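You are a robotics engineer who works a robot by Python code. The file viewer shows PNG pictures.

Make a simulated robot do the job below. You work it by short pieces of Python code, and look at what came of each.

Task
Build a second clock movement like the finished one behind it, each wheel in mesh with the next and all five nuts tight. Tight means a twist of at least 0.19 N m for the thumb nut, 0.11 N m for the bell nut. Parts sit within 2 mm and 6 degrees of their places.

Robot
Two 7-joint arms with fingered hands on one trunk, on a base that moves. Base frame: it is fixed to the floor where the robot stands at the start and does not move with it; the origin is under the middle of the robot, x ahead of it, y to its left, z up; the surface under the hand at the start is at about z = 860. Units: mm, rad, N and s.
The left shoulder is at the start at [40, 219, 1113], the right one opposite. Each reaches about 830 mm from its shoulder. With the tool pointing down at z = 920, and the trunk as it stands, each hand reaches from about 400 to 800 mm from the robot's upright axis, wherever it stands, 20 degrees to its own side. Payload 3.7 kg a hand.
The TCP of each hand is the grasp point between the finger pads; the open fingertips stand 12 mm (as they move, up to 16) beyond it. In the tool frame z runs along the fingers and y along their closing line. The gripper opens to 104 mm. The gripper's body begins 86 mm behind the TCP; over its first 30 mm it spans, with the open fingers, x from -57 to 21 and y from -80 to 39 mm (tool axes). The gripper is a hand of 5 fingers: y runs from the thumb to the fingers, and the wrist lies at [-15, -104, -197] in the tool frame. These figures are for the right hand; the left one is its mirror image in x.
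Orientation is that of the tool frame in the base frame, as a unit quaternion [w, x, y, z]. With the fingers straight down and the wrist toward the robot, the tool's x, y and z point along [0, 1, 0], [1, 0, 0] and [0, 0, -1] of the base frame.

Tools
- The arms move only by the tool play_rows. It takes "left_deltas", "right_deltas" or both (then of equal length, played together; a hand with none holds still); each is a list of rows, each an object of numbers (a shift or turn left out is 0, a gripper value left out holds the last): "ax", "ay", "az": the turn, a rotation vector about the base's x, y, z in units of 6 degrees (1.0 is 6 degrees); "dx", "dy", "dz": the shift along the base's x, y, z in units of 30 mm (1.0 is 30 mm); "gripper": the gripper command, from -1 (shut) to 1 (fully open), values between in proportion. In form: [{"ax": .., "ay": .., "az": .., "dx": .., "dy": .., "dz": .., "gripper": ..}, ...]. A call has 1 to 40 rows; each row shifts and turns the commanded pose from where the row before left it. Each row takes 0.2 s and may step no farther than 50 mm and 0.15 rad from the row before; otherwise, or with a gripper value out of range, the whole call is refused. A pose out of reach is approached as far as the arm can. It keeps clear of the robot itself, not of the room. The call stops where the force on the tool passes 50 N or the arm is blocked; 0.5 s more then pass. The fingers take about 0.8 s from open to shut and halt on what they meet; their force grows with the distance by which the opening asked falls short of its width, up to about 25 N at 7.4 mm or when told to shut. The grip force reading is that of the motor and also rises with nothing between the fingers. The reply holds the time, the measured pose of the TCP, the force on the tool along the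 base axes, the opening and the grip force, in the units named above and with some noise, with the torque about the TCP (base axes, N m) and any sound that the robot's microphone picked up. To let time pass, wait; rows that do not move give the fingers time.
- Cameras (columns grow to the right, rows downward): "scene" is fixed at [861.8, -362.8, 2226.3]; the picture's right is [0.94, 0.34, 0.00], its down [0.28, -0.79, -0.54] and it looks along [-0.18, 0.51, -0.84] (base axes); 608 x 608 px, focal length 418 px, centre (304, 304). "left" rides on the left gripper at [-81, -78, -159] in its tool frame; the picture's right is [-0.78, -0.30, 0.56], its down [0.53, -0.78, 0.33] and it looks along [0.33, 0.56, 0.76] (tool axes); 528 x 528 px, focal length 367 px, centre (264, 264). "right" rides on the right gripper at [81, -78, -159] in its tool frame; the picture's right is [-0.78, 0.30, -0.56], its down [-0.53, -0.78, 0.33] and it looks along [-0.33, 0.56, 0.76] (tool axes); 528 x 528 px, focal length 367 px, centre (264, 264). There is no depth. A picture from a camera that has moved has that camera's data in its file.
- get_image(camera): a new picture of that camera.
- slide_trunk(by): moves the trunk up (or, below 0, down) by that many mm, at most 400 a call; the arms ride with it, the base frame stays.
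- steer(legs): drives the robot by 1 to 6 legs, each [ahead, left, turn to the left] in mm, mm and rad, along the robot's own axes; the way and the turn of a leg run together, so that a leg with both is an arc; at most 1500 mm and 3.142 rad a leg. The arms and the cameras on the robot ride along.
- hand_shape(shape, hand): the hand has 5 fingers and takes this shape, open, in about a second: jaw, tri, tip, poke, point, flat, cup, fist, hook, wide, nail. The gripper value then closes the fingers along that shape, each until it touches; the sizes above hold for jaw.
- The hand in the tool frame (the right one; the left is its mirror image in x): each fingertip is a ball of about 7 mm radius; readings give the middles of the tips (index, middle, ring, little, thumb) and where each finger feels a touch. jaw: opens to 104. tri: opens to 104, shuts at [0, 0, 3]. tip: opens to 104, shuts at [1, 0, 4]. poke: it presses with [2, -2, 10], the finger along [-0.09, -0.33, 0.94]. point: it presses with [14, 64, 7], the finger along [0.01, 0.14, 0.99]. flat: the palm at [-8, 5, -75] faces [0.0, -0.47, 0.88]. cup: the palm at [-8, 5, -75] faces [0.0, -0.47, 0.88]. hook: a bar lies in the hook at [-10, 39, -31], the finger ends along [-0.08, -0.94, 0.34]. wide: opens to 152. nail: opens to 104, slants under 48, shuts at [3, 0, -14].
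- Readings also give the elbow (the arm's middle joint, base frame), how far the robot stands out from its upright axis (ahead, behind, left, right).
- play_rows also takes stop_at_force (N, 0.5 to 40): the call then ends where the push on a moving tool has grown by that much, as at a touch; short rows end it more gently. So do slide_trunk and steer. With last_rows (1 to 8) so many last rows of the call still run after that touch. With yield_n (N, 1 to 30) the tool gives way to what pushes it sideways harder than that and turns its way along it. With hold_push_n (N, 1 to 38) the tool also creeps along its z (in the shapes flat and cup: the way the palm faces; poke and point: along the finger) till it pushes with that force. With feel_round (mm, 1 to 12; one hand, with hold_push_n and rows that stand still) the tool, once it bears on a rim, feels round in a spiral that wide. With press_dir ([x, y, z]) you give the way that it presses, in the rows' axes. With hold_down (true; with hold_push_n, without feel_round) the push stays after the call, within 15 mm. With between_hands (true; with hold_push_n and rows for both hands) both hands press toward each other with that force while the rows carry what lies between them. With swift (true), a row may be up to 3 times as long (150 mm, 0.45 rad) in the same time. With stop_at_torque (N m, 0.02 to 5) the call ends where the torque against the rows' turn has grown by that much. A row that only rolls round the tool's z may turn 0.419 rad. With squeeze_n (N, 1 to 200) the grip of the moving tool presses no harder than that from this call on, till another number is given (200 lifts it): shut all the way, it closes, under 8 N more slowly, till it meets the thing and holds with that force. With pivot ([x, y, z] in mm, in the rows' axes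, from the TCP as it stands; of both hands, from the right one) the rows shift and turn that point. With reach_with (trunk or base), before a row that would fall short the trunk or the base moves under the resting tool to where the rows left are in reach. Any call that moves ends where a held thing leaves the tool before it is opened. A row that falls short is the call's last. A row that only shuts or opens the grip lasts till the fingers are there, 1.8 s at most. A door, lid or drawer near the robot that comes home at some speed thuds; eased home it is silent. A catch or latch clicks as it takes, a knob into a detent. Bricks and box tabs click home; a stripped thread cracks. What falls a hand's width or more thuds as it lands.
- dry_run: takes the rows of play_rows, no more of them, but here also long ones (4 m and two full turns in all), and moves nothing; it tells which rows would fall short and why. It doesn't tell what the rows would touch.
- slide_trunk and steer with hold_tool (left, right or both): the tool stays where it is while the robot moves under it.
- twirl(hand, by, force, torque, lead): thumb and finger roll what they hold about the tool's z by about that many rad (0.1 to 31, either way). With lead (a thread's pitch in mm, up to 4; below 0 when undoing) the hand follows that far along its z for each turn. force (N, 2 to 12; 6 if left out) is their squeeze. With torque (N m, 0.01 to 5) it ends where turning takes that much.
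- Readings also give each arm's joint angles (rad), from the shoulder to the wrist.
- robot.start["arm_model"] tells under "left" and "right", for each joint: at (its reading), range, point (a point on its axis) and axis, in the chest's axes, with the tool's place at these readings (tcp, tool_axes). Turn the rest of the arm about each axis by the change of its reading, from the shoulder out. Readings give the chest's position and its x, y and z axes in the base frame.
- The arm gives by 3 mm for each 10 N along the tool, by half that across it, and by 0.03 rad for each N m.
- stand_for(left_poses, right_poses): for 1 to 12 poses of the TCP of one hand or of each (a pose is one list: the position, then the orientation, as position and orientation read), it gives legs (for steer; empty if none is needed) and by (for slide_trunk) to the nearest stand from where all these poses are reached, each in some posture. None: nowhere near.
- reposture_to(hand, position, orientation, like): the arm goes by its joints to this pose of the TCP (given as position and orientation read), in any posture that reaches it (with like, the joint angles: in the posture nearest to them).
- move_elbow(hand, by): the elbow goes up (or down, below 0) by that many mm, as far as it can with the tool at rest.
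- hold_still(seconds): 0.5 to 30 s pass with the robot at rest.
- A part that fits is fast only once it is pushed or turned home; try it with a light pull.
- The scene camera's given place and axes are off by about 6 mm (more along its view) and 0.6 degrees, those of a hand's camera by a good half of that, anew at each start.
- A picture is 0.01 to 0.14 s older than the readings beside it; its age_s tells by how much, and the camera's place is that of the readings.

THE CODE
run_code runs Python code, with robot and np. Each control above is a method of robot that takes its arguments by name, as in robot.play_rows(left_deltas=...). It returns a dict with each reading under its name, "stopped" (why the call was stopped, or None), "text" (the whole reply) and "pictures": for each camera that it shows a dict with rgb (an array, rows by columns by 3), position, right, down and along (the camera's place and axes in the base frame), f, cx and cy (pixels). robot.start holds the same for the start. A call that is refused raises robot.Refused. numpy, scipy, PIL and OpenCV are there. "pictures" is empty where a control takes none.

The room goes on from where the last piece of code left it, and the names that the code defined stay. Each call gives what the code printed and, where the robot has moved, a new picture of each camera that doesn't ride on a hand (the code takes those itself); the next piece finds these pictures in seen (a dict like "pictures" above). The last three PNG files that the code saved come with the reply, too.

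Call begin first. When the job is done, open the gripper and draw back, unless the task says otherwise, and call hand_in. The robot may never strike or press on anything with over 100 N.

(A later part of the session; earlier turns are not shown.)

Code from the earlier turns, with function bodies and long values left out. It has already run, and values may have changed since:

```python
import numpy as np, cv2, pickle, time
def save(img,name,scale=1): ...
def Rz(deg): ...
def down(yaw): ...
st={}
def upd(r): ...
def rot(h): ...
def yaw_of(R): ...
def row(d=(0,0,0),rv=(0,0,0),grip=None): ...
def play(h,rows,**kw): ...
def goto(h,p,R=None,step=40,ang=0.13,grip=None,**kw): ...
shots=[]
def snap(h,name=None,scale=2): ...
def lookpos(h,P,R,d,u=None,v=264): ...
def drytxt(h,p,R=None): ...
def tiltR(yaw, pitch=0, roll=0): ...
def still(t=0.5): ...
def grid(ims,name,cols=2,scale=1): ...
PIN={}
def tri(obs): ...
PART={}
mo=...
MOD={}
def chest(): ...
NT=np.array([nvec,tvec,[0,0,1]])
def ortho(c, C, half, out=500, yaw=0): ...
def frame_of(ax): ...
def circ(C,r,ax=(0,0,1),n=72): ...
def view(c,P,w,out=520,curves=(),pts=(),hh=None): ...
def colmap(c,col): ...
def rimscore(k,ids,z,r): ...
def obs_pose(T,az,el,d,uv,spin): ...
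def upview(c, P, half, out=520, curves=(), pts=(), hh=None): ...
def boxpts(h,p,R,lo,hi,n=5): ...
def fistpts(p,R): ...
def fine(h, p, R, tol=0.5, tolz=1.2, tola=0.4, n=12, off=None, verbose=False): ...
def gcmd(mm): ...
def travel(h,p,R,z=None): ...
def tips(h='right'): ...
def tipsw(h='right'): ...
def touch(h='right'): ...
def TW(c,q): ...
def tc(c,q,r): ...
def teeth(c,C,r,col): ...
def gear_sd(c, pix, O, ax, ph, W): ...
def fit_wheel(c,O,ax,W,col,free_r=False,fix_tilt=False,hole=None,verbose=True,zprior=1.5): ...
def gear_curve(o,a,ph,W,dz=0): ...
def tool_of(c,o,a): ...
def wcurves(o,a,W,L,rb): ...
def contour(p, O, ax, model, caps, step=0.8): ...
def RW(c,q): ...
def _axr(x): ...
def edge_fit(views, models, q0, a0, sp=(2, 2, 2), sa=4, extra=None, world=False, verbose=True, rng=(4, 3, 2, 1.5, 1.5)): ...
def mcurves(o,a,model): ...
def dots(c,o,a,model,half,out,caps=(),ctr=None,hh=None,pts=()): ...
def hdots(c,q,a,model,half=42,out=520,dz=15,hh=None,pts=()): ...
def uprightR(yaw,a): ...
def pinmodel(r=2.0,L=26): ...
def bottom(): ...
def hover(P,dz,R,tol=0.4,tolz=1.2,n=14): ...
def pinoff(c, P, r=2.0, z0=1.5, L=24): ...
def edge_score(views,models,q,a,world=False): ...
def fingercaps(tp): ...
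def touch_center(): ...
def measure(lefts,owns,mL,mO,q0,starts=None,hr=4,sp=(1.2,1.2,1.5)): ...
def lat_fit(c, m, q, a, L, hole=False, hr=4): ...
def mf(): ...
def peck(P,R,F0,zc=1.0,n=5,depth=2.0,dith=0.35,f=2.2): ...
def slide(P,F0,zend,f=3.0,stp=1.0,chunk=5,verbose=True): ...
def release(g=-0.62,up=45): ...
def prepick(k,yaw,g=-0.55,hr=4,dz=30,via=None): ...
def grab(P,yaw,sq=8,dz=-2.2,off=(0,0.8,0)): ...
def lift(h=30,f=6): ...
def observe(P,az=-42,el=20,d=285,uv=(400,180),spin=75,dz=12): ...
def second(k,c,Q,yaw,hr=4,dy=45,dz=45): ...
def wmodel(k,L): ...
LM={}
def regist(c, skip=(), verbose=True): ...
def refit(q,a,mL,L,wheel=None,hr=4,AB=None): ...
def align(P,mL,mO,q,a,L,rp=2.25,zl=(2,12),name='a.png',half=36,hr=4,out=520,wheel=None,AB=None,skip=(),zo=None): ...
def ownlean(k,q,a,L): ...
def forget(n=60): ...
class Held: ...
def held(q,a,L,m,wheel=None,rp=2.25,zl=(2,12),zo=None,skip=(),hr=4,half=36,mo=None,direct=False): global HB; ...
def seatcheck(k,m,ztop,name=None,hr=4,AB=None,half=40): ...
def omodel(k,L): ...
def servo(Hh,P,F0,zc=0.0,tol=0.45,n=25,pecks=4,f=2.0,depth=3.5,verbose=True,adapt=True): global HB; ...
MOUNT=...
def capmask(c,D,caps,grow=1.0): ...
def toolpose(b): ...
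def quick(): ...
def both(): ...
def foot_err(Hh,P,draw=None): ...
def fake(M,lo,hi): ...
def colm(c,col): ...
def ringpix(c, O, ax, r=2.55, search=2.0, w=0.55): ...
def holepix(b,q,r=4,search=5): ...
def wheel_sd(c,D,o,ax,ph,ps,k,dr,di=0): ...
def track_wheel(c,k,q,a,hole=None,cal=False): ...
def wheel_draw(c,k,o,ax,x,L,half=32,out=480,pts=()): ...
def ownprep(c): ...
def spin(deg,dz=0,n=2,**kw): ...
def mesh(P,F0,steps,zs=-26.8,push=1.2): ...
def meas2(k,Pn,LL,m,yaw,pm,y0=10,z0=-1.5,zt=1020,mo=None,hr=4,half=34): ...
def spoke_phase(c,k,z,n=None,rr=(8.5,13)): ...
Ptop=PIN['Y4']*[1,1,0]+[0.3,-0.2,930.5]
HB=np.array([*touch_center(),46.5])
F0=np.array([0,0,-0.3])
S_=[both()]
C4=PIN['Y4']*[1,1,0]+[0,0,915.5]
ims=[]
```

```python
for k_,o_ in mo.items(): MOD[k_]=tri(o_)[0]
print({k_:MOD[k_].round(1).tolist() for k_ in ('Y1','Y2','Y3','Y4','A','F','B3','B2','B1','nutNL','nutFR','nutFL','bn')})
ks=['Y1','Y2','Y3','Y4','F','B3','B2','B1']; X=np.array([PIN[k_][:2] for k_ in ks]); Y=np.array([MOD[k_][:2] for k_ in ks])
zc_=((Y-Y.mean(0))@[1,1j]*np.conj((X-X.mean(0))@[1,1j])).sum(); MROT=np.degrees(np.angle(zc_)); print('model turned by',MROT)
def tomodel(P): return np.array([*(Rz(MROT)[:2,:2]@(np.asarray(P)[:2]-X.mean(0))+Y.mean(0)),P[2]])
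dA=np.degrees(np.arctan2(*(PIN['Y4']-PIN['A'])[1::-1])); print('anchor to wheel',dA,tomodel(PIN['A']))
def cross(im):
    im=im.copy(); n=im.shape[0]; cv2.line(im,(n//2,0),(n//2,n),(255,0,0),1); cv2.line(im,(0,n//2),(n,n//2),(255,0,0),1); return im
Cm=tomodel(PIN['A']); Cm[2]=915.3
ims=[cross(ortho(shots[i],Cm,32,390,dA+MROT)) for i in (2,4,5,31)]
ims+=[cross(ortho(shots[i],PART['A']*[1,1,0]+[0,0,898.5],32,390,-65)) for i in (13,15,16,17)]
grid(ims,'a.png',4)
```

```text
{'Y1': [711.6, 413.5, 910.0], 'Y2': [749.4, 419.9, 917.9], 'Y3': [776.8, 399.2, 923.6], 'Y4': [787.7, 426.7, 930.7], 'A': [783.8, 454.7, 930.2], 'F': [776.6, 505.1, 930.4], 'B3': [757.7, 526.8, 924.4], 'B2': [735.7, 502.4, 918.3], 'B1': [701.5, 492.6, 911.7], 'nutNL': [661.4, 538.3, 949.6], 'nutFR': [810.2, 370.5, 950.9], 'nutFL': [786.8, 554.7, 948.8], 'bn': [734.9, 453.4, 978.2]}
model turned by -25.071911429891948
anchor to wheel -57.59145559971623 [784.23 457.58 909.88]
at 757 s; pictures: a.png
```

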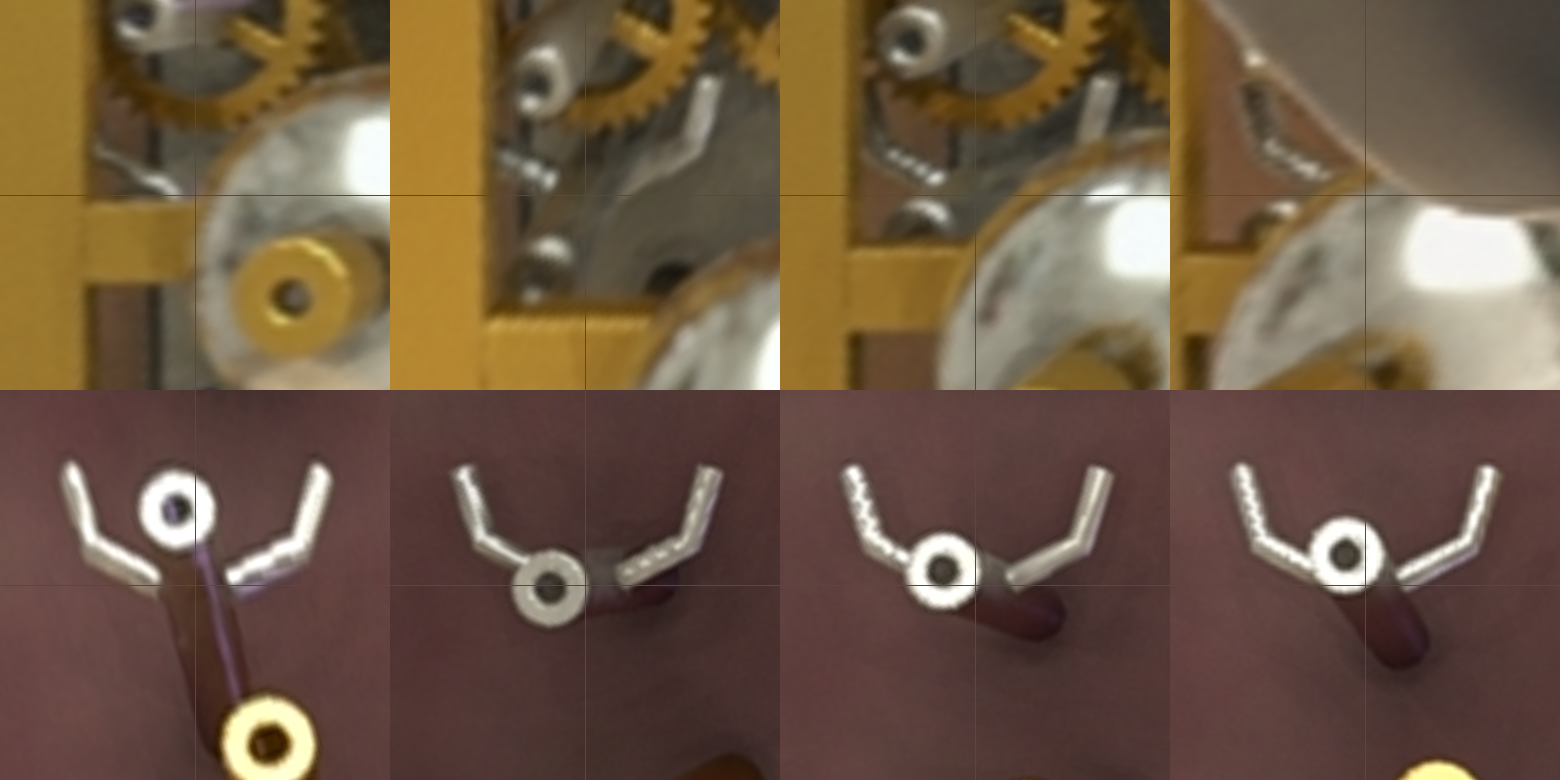

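```python
goto('right',[640,200,1000],down(30))
PART['A'][2]=913.6
c,Q=prepick('A',62); P2,c2=second('A',c,Q,62,dy=-45)
Pg=np.array([*((P2+Q)/2)[:2],913.8]); print(Pg)
cg=grab(Pg,62,sq=9,dz=-1.5); lift(30); cl=snap('right'); lift(50)
observe(PIN['A'],az=-42,d=305,spin=80)
Pn=PIN['A'].copy(); LL=48.0; mA=[(5.4,0,14.5,'lt'),(5.4,19,LL,'lbw')]
q,a=meas2('A',Pn,LL,mA,70,Pn+[-5,-30,92])
```

```text
seen at [ 726.37 -126.11  913.6 ] diff [-0.57 -0.34  0.  ]
two views [ 727.88 -125.73  911.26] [[0.2, 0.0], [-0.1, 0.1]]
[ 727.12 -125.92  913.8 ]
err [ 0.05  0.17 -0.4 ]
gap 4.1 gf 6.2 [[4.0, 5.2, 4.2], [-4.6, 3.6, 4.3], None, None, [-0.3, -5.5, 2.6]] [0.44 0.42] [0.04 0.03 0.06]
lifted [ 726.5 -126.   943.8] [-0.11  0.05 -0.35] [[4.3, 5.5, 3.8], [-5.3, 4.3, 3.4], None, None, [0.0, -3.9, 2.6]] gf 6.0
lifted [ 727.  -127.   991.8] [-0.04 -0.38 -0.32] [[5.0, 5.1, 4.0], [-5.0, 4.6, 3.9], None, None, [-0.1, -3.0, 3.4]] gf 9.2
observer [ 673.  175. 1013.] minz 982 posts 60 axis 101 every row is in reach
goto off [ 0.69 -0.44  4.  ] 0.4061254303266097
goto off [2.09 2.96 0.02] 0.7514163335407205
score 1.008 top [-0.53  4.94  2.08] lean [-1.2   5.59]
score 1.007 top [-0.53  4.93  2.07] lean [-1.2   5.58]
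goto off [-2.71  1.56 -1.08] 0.2846938236924661
at 798 s; pictures: scene, a.png
```

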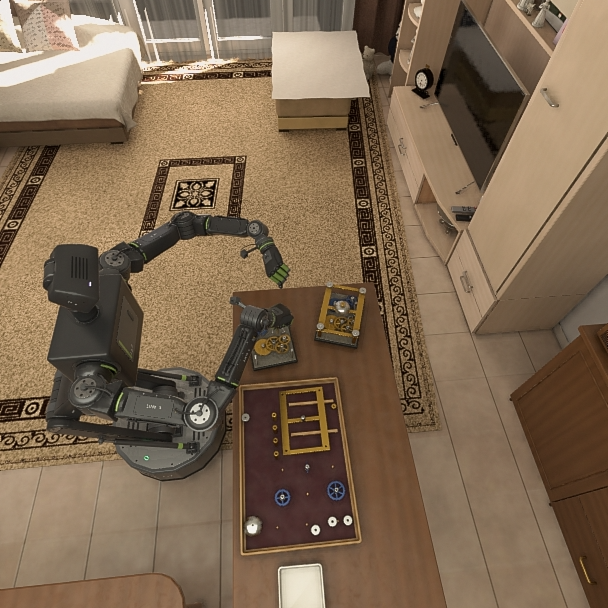

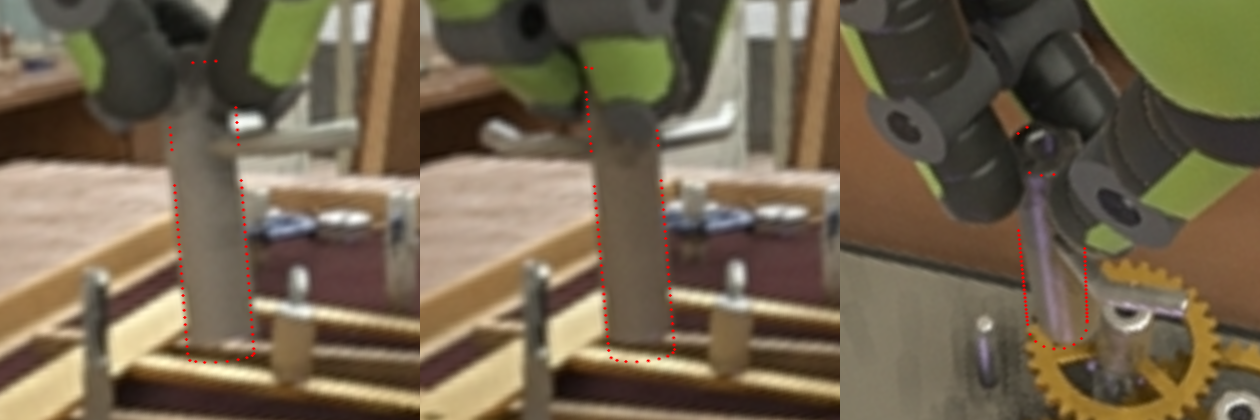

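```python
A1,B1=both(); prev=[c for c in shots[-12:] if 'rt' in c]; Ls=[c for c in prev if c['hand']=='left'][-3:]; Os=[c for c in prev if c['hand']=='right'][-3:]
mAo=[(5.4,0,14.5,'t'),(5.4,16,LL,'lbw')]
q,a=measure(Ls,Os,mA,mAo,[0.5,3,-0.8],sp=(1.2,1.2,0.15),starts=[(0,5),(-2,5)])
Hh=held(q,a,LL,mA,None,skip=('A',),half=30,mo=mAo,zo=(3,20)); Rp=uprightR(70,a)
hover(Pn,42,Rp,tol=2,n=1); hover(Pn,24,Rp,tol=1,n=3); still(); F0=mf()
print(foot_err(Hh,Pn,'a.png'),Hh.last)
B=shots[-1]; o=RW(B,Hh.last[0]); ax=B['rR']@Hh.last[1]
save(cross(ortho(B,o-ax*15,32,600,dA)),'b.png')
```

```text
score 0.928 top [ 0.57  3.57 -0.35] lean [2.31 3.04]
score 0.928 top [ 0.57  3.57 -0.35] lean [2.32 3.01]
(array([1.1 , 1.88]), array([-2.18, -1.1 ]), np.float64(23.999838430569298), array([1.75, 2.26])) (array([ 0.63,  3.2 , -0.47]), array([ 0.04,  0.08, -1.  ]))
at 804 s; pictures: scene, a.png, b.png
```

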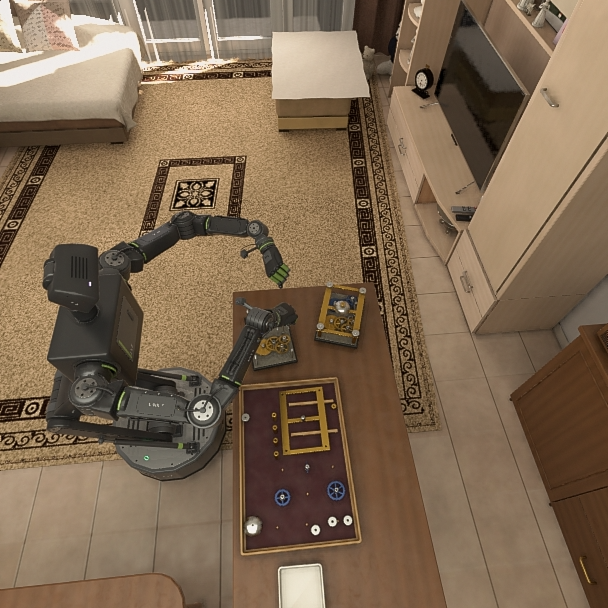

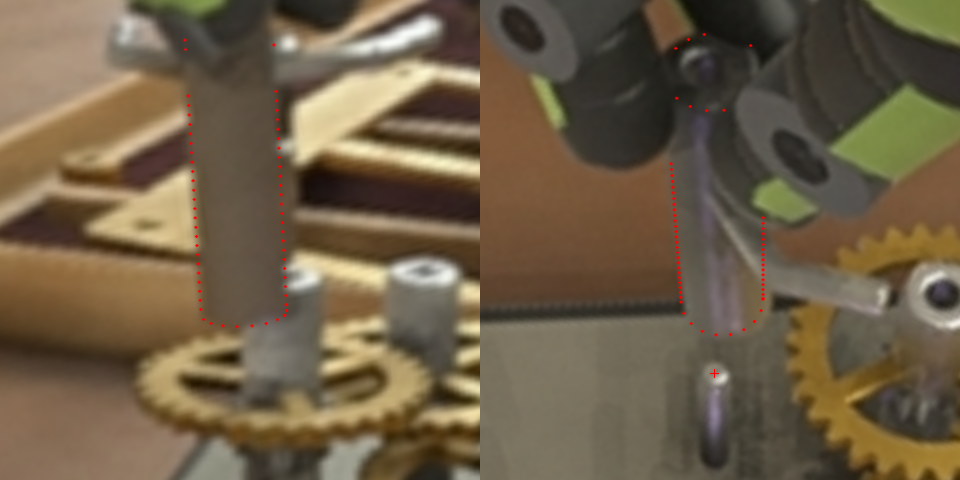

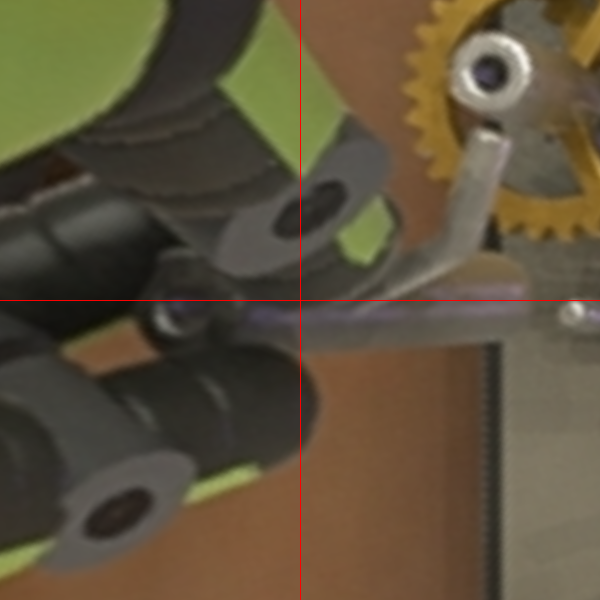

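```python
lib32=r'''
def straighten(Hh,lean,yaw=0):
    # turn the hand about the foot so that the part, seen leaning by lean (deg, world xy), stands upright
    global HB
    v=np.array([*np.radians(lean),1]); v/=np.linalg.norm(v); Hh.a=rot('right').T@v; HB=Hh.q-Hh.a*Hh.L
    rv=np.cross(v,[0,0,1])+[0,0,np.radians(yaw)]
    play('right',[row([0,0,0],rv/2)]*2+[row()]*3,pivot=(rot('right')@HB).tolist())
'''
open('/workdir/lib32.py','w').write(lib32); exec(lib32)
straighten(Hh,[1.75,2.26]); hover(Pn,6,rot('right'),tol=1,n=3)
print(foot_err(Hh,Pn,'a.png'),Hh.last)
```

```text
(array([0.31, 0.11]), array([-0.3 ,  0.07]), np.float64(8.23095204815695), array([1.76, 0.59])) (array([ 0.42,  3.04, -0.39]), array([ 0.03,  0.07, -1.  ]))
at 808 s; pictures: scene, a.png
```

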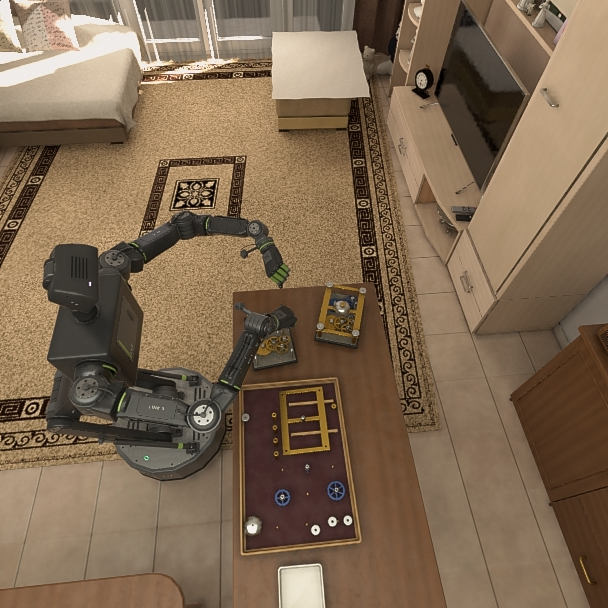

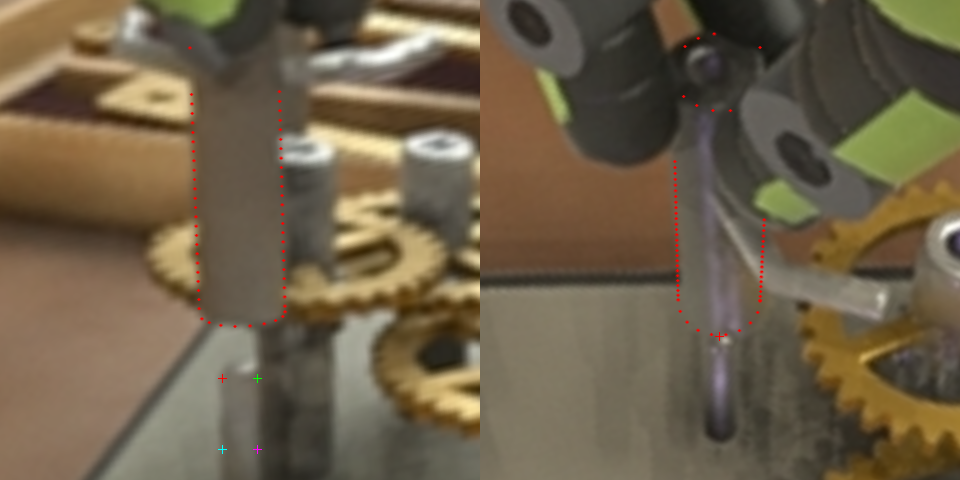

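```python
Pt=servo(Hh,Pn,F0); print(Pt)
if Pt is not None:
    slide(Pt,F0,-19,f=2.5,chunk=4)
    A,B=both(); t=regist(B,('A',)); zarm=RW(B,Hh.q-Hh.a*15)[2]; print(zarm)
    grid([cross(ortho(B,PIN['A']*[1,1,0]+t*[1,1,0]+[0,0,zarm],32,600,dA)),upview(A,PIN['A']+[0,0,12],32,600)],'a.png')
```

```text
0 e [0.34 0.16] z 8.2 lean [1.95 0.67]
1 e [0.11 0.15] z 4.7 lean [1.85 0.43]
2 e [0.38 0.3 ] z 3.7 lean [1.41 0.16]
3 e [-0.35  0.28] z 1.6 lean [2.11 0.13]
peck to [0.15 0.12] z 2.5 F [ 0.28 -0.23  1.49] stop
4 e [-1.15 -0.38] z 2.0 lean [0.86 0.79]
5 e [-0.06 -1.56] z 0.8 lean [1.09 0.65]
6 e [-0.33 -0.05] z 1.5 lean [1.16 0.46]
peck to [0.13 0.17] z 1.0 F [-0.12 -0.29  1.85] stop
7 e [-0.22  1.99] z 1.9 lean [1.41 0.68]
8 e [ 0.1  -0.31] z 2.8 lean [1.59 0.67]
peck to [-1.5   1.11] z -5.4 F [ 0.3  -0.11  0.36] 
[562.5  305.54 909.88]
slide [  0.5    0.01 -10.59] F [-0.04 -0.32  0.88] 
slide [ -0.8    0.81 -14.29] F [ 0.03 -0.36  0.12] 
slide [  0.81  -1.81 -19.08] F [-0.06  0.19  0.42] 
 reg [-0.16  0.44 -1.12] {'Y1': [2.4, 0.1], 'Y2': [-1.1, 0.0], 'Y3': [-1.0, -0.2], 'F': [0.2, 0.0], 'B3': [0.1, 0.2], 'B2': [0.3, 0.1], 'B1': [-0.2, -0.4]}
923.4285029164427
at 829 s; pictures: scene, a.png
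```

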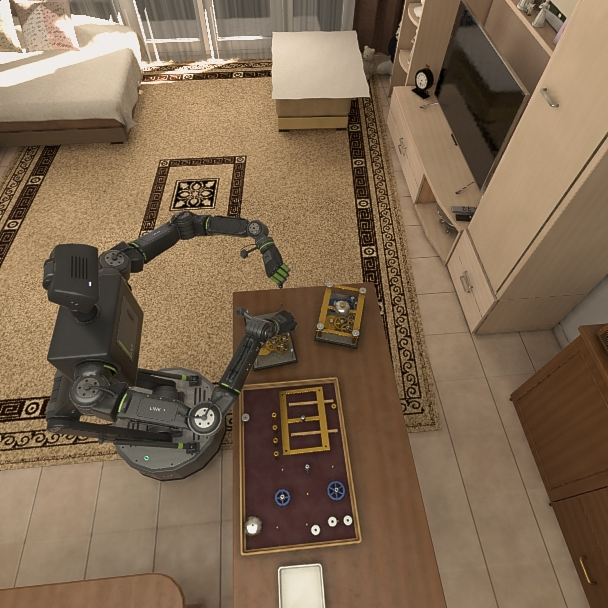

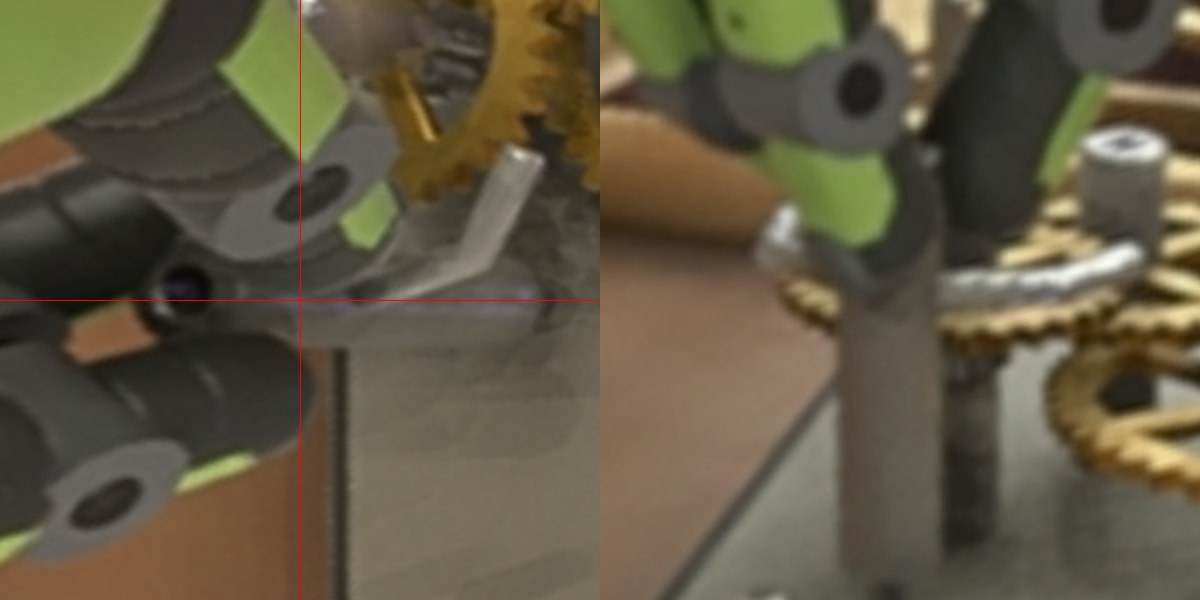

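```python
spin(10.5,n=4,stop_at_force=4)
def armview():
    A,B=both(); t=regist(B,('A',),False); zarm=RW(B,Hh.q-Hh.a*15)[2]; print(zarm,bottom()-Pt,mf()-F0,yaw_of(rot('right')))
    def mark(im):
        for s in(-1,1): cv2.drawMarker(im,(int(300+s*20.4*9.375),int(300-19.6*9.375)),(0,255,0),cv2.MARKER_CROSS,13,1)
        return cross(im)
    tl=regist(A,('A',),False)
    grid([mark(ortho(B,PIN['A']*[1,1,0]+t*[1,1,0]+[0,0,zarm],32,600,dA)),mark(ortho(A,PIN['A']*[1,1,0]+tl+[0,0,zarm-t[2]],32,600,dA))],'a.png')
armview()
```

```text
924.7927857196496 [  0.44   0.4  -18.38] [-1.94 -1.98  0.76] 80.38763431046266
at 831 s; pictures: scene, a.png
```

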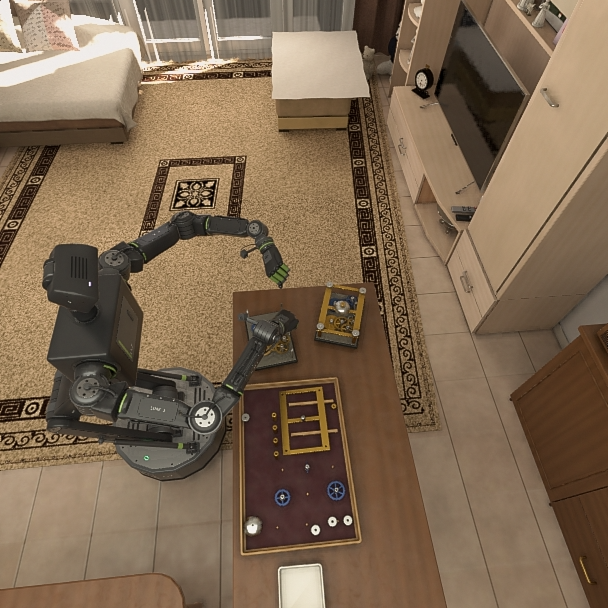

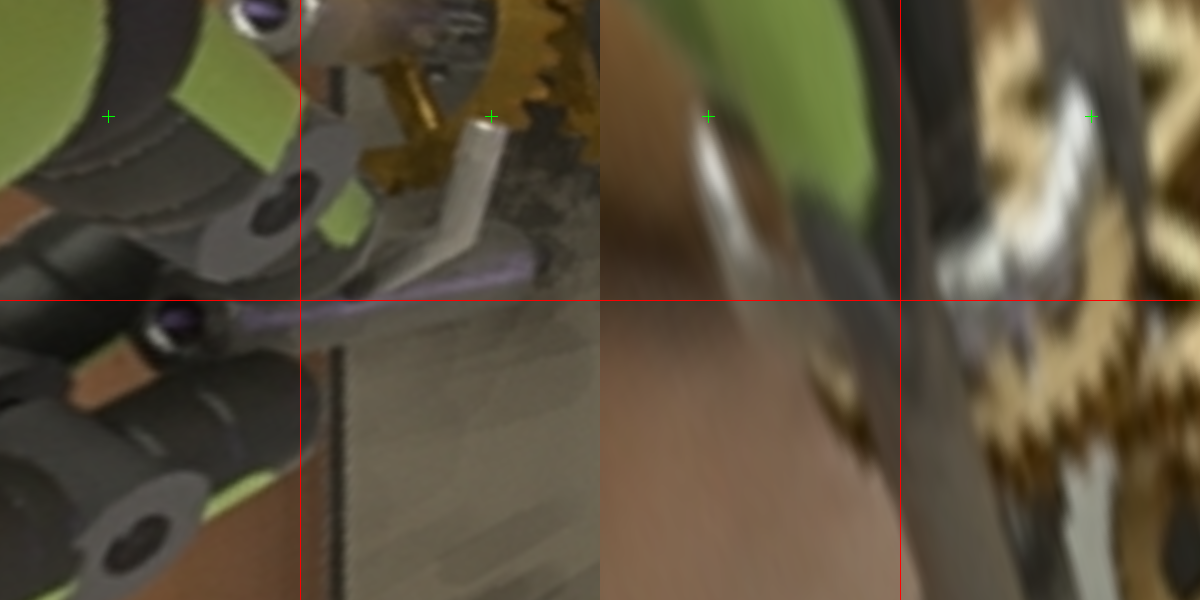

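```python
Pt=Pt+[-0.3,-0.5,0]
slide(Pt,F0,-29,f=2.5,chunk=3); armview()
```

```text
slide [  1.43   0.79 -18.88] F [-1.17 -0.83  1.32] stop
923.9514578386559 [  1.43   0.79 -19.08] [-0.26 -0.68  0.85] 80.39290275063584
at 833 s; pictures: scene, a.png
```

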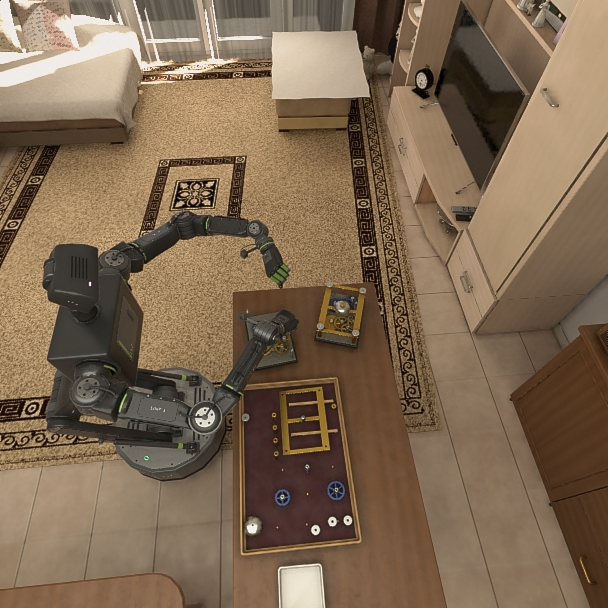

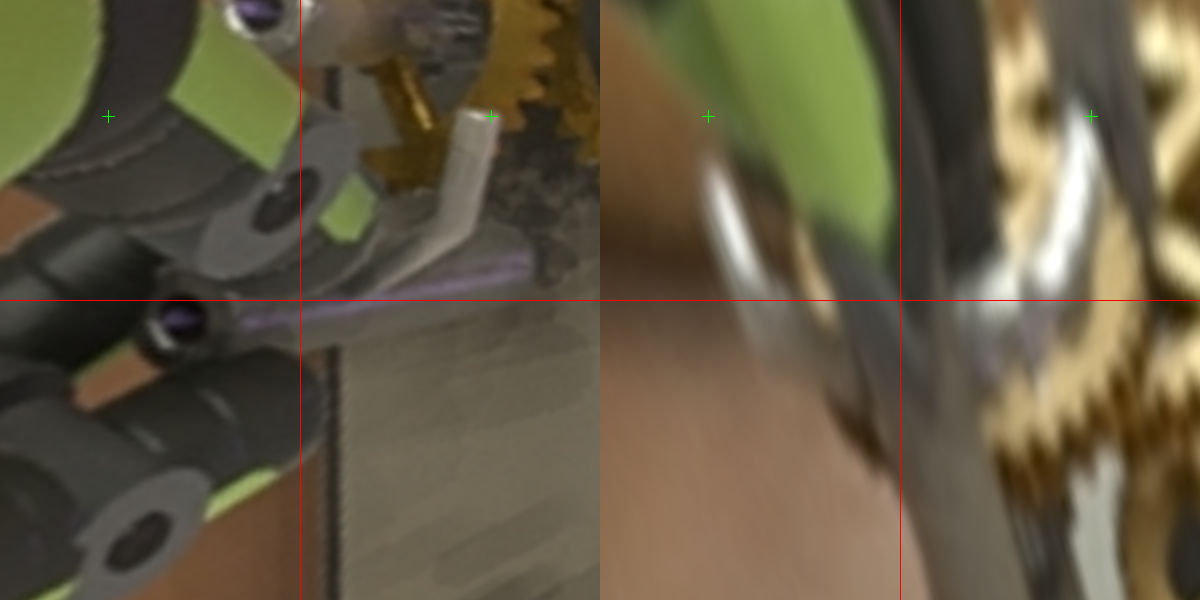

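```python
slide(Pt,F0,-23,f=4,chunk=4); armview()
```

```text
slide [  0.83   0.19 -22.78] F [ 0.54 -0.14  0.33] 
921.2051895197646 [  0.83   0.29 -22.78] [ 0.32 -0.02  0.4 ] 80.39290275063584
at 835 s; pictures: scene, a.png
```

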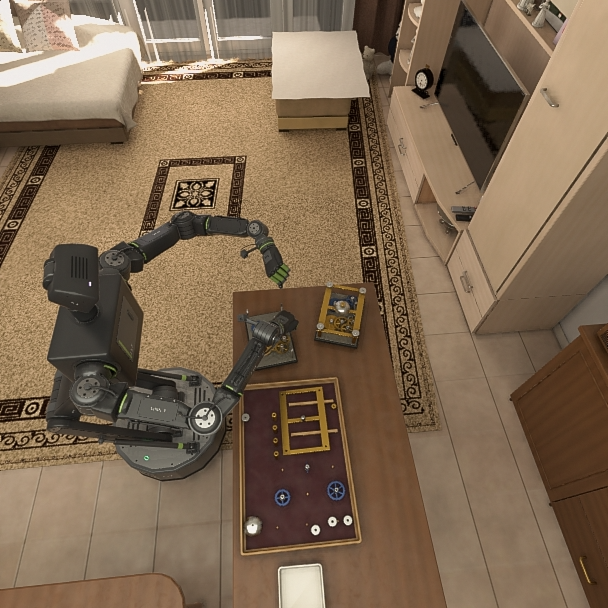

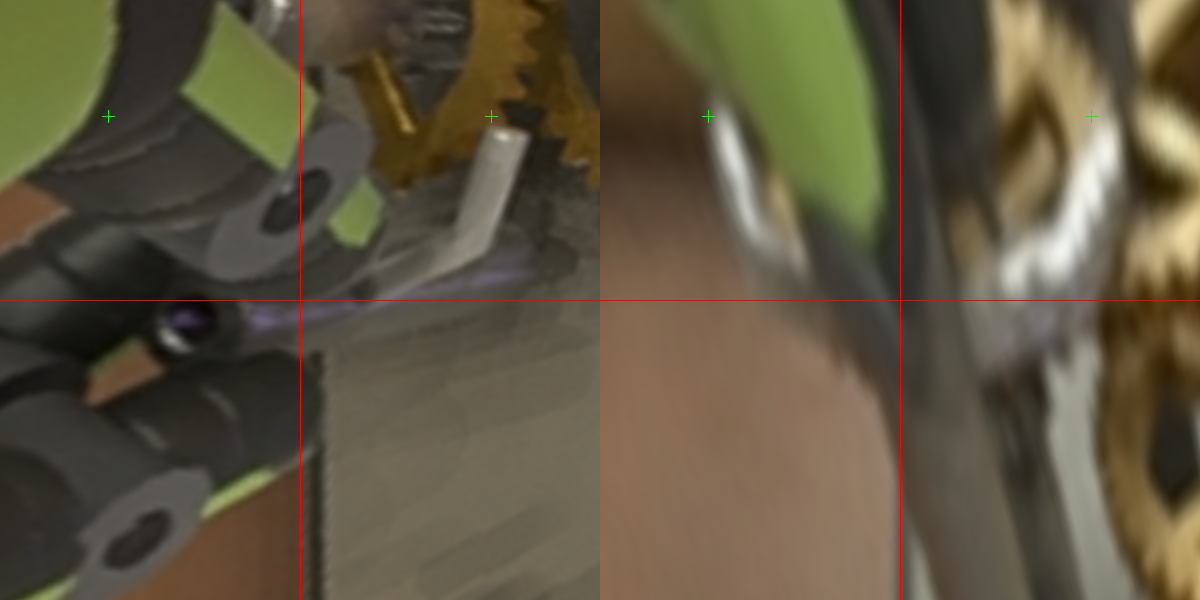

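```python
Pt=Pt+[0.7,0.3,0]
spin(3.5,n=2,stop_at_force=4); slide(Pt,F0,-29,f=3,chunk=3); armview()
```

```text
slide [ -0.71   0.6  -25.96] F [-0.36 -0.38  0.62] 
slide [  1.09  -1.7  -28.46] F [-1.81  0.17  1.14] 
slide [  0.69  -2.1  -28.86] F [-0.38  0.84  2.61] 
914.7026052543114 [  0.69  -2.   -28.96] [-0.57  0.38  2.56] 83.94026143779524
at 842 s; pictures: scene, a.png
```

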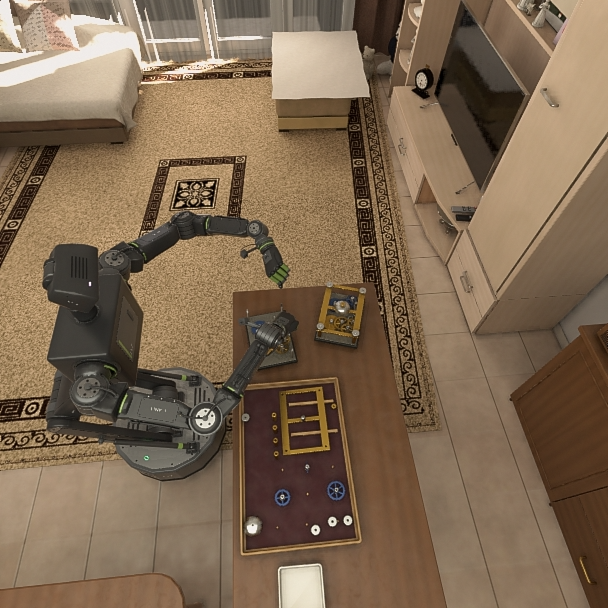

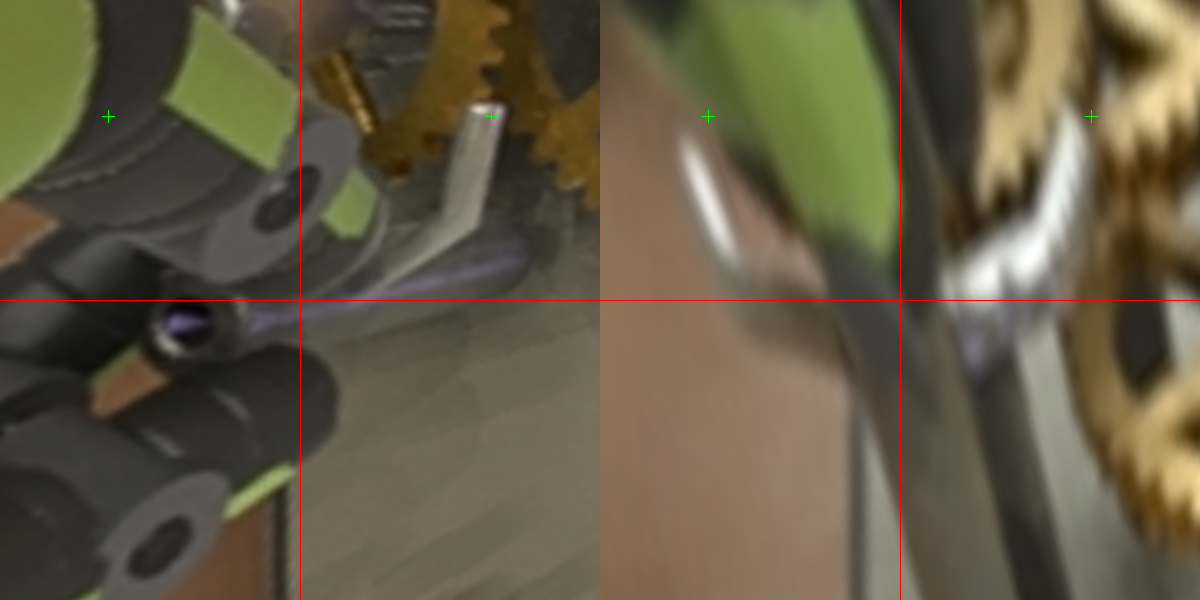

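```python
play('right',[row([-0.3,0.8,0.8]),row(),row()])
release(g=-0.68,up=60); MOUNT['A']=930.5; LM['A']=(PIN['A']*[1,1,0]+[0,0,930.5],-1,2.5)
im1=seatcheck('A',mA,930.5)
lib33=r'''
def topview(T,yaw=45,ro=18,d=225,u=150,v=400,zmin=975,pi=0):
    R=tiltR(yaw,pi,ro); p=lookpos('right',T,R,d,u,v); p[2]=max(p[2],zmin); tx=drytxt('right',p,R)
    if not tx.startswith('every'): raise RuntimeError(tx)
    goto('right',p,R,step=20,ang=0.1); return both()
def anchor_img(B,t=None,out=520):
    t=regist(B,(),False) if t is None else t; im=ortho(B,PIN['A']*[1,1,0]+t+[0,0,915.5],32,out,dA); s=out/64
    for sg in(-1,1):
        for d in(-6,0,6):
            a=np.radians(sg*46.1+d); cv2.drawMarker(im,(int(out/2+28.3*s*np.sin(a)),int(out/2-28.3*s*np.cos(a))),(0,255,0) if d==0 else (255,0,0),cv2.MARKER_CROSS,9,1)
    return im
'''
open('/workdir/lib33.py','w').write(lib33); exec(lib33)
A,B=topview(PIN['A'],yaw=30,ro=15,u=130,v=380)
grid([im1,anchor_img(B)],'a.png')
```

```text
A top z 929.1 (expected 930.5), view shift [ 0.21  1.2  -0.1 ]
at 849 s; pictures: scene, a.png
```

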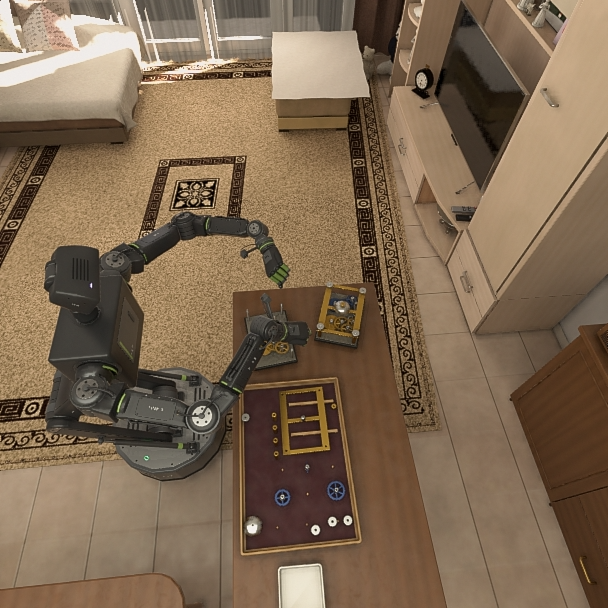

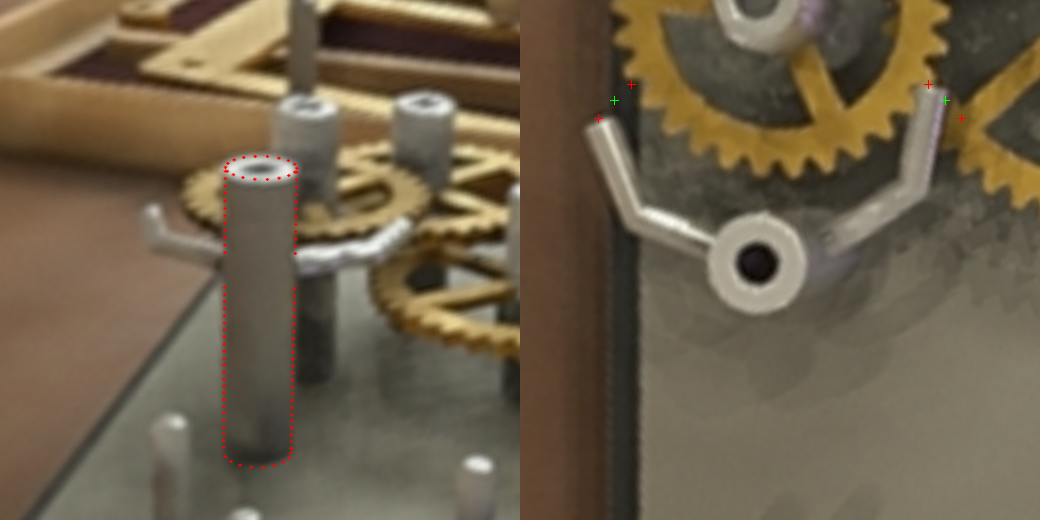

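```python
Ptop=PIN['A']*[1,1,0]+[0,0,930.3]
goto('right',[570,290,975],down(68)); goto('right',Ptop+[0,0,25],down(68),step=15); play('right',[row(grip=-0.64)])
grab(Ptop,68,sq=7,dz=-0.8,off=(-0.3,1.5,0)); HB=np.array([*touch_center(),46.5]); F0=np.array([0,0,0.])
A,B=both(); ims=[anchor_img(B)]
spin(-5.5,n=2,stop_at_force=4); A,B=both(); print(mf()); ims.append(anchor_img(B)); grid(ims,'a.png')
```

```text
err [-0.03  0.17  0.3 ]
gap 1.0 gf 4.8 [[5.3, 5.3, 2.7], [-4.4, 5.3, 5.3], None, None, [-0.7, -3.8, 4.1]] [0.45 1.97] [ 0.24 -0.36  0.49]
[-0.85 -2.66 -0.12]
at 863 s; pictures: scene, a.png
```

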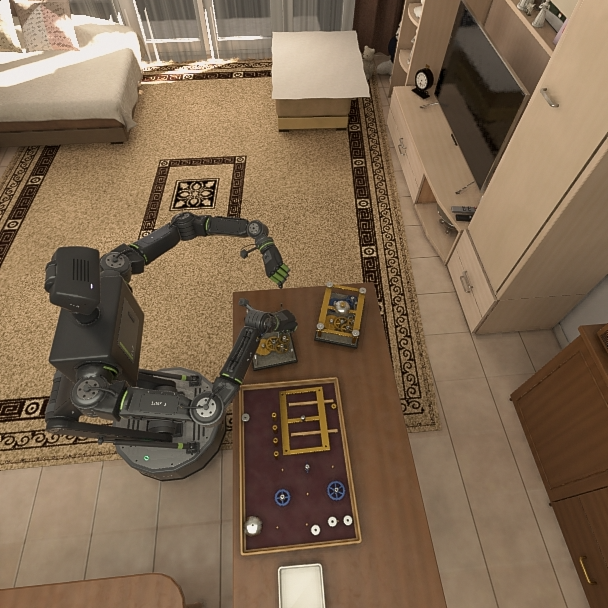

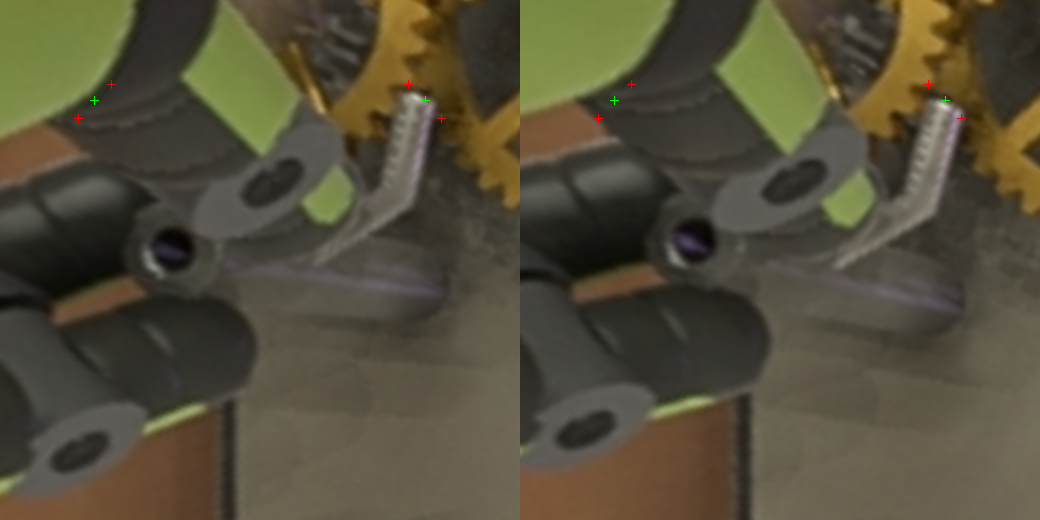

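```python
lib34=r'''
def unload(F0=np.zeros(3),tol=0.7,n=6,gain=0.35,z=True):
    for i in range(n):
        F=mf()-F0
        if not z: F[2]=0
        if np.linalg.norm(F)<tol: break
        play('right',[row(np.clip(F*gain,-1.2,1.2)),row(),row(),row()])
    print('load',mf()-F0)
'''
open('/workdir/lib34.py','w').write(lib34); exec(lib34)
unload(); A,B=both(); ims=[anchor_img(B)]
play('right',[row(grip=-0.68),row()]); A,B=both(); ims.append(anchor_img(B)); grid(ims,'a.png')
```

```text
load [0.08 0.14 0.54]
at 869 s; pictures: scene, a.png
```

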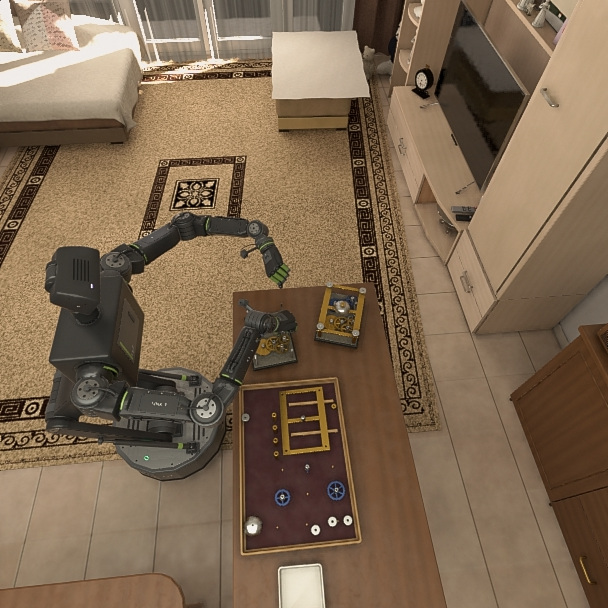

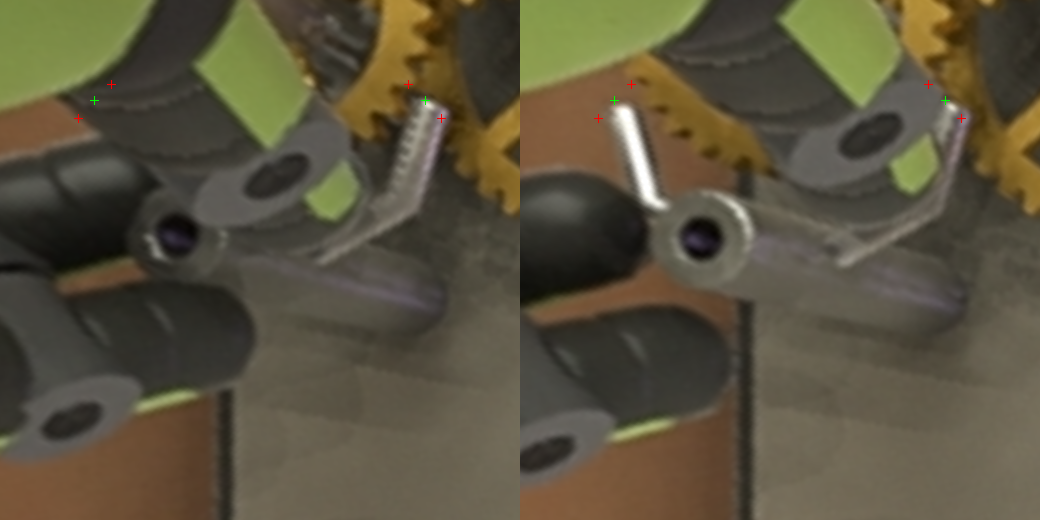

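```python
release(g=-0.68,up=65)
play('right',[row(grip=-0.55)])
c,Q=prepick('B2',-5); P2,c2=second('B2',c,Q,-5,dy=-40)
observe(PIN['B2'],az=-42,d=285)
grid([upview(c,Q,45,420,pts=[Q]),upview(c2,P2,45,420,pts=[P2])],'a.png'); print(st['right_joint angles'])
```

```text
Traceback (most recent call last):
  File "code105", line 4, in <module>
    c,Q=prepick('B2',-5); P2,c2=second('B2',c,Q,-5,dy=-40)
        ~~~~~~~^^^^^^^^^
RuntimeError: right hand would fall short: row 14 (row 14: the arm is stretched; short by 9.0 mm and 0.017 rad; the last pose is in reach with the trunk moved by 50.0 mm; with reach_with the robot looks for a place from which the rows are in reach)
at 873 s; pictures: scene
```

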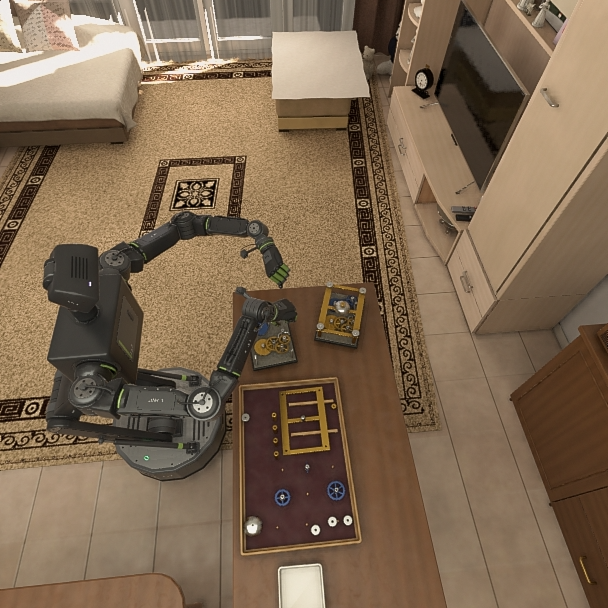

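```python
r=upd(robot.steer(legs=[[40,-25,0]],stop_at_force=10)); print(r['stopped'],st['robot x, y, heading'],NT@np.array([*st['robot x, y, heading'][:2],0]),st['stands out'])
observe(PIN['B2'],az=-42,d=285)
c,Q=prepick('B2',0); P2,c2=second('B2',c,Q,0,dy=-40)
grid([upview(c,Q,45,420,pts=[Q]),upview(c2,P2,45,420,pts=[P2])],'a.png'); print(st['right_joint angles'])
```

```text
None [100.0, 19.7, 0.451] [ 98.96 -24.41   0.  ] [634.0, 370.0, 510.0, 362.0]
observer [634. 207. 999.] minz 968 posts 76 axis 87 every row is in reach
goto off [ 0.87 -2.79 -1.88] 0.3624238490272153
seen at [ 898.25 -127.47  900.18] diff [-1.48  1.24  0.  ]
goto off [ 0.05  2.77 -1.28] 0.24906009543098123
two views [ 897.62 -127.    902.17] [[0.7, 0.0], [-0.6, 0.4]]
goto off [-0.42 -2.8   2.13] 0.5185434492732937
[1.417, 0.853, -1.197, 1.021, 0.963, -1.199, 0.621]
at 889 s; pictures: scene, a.png
```

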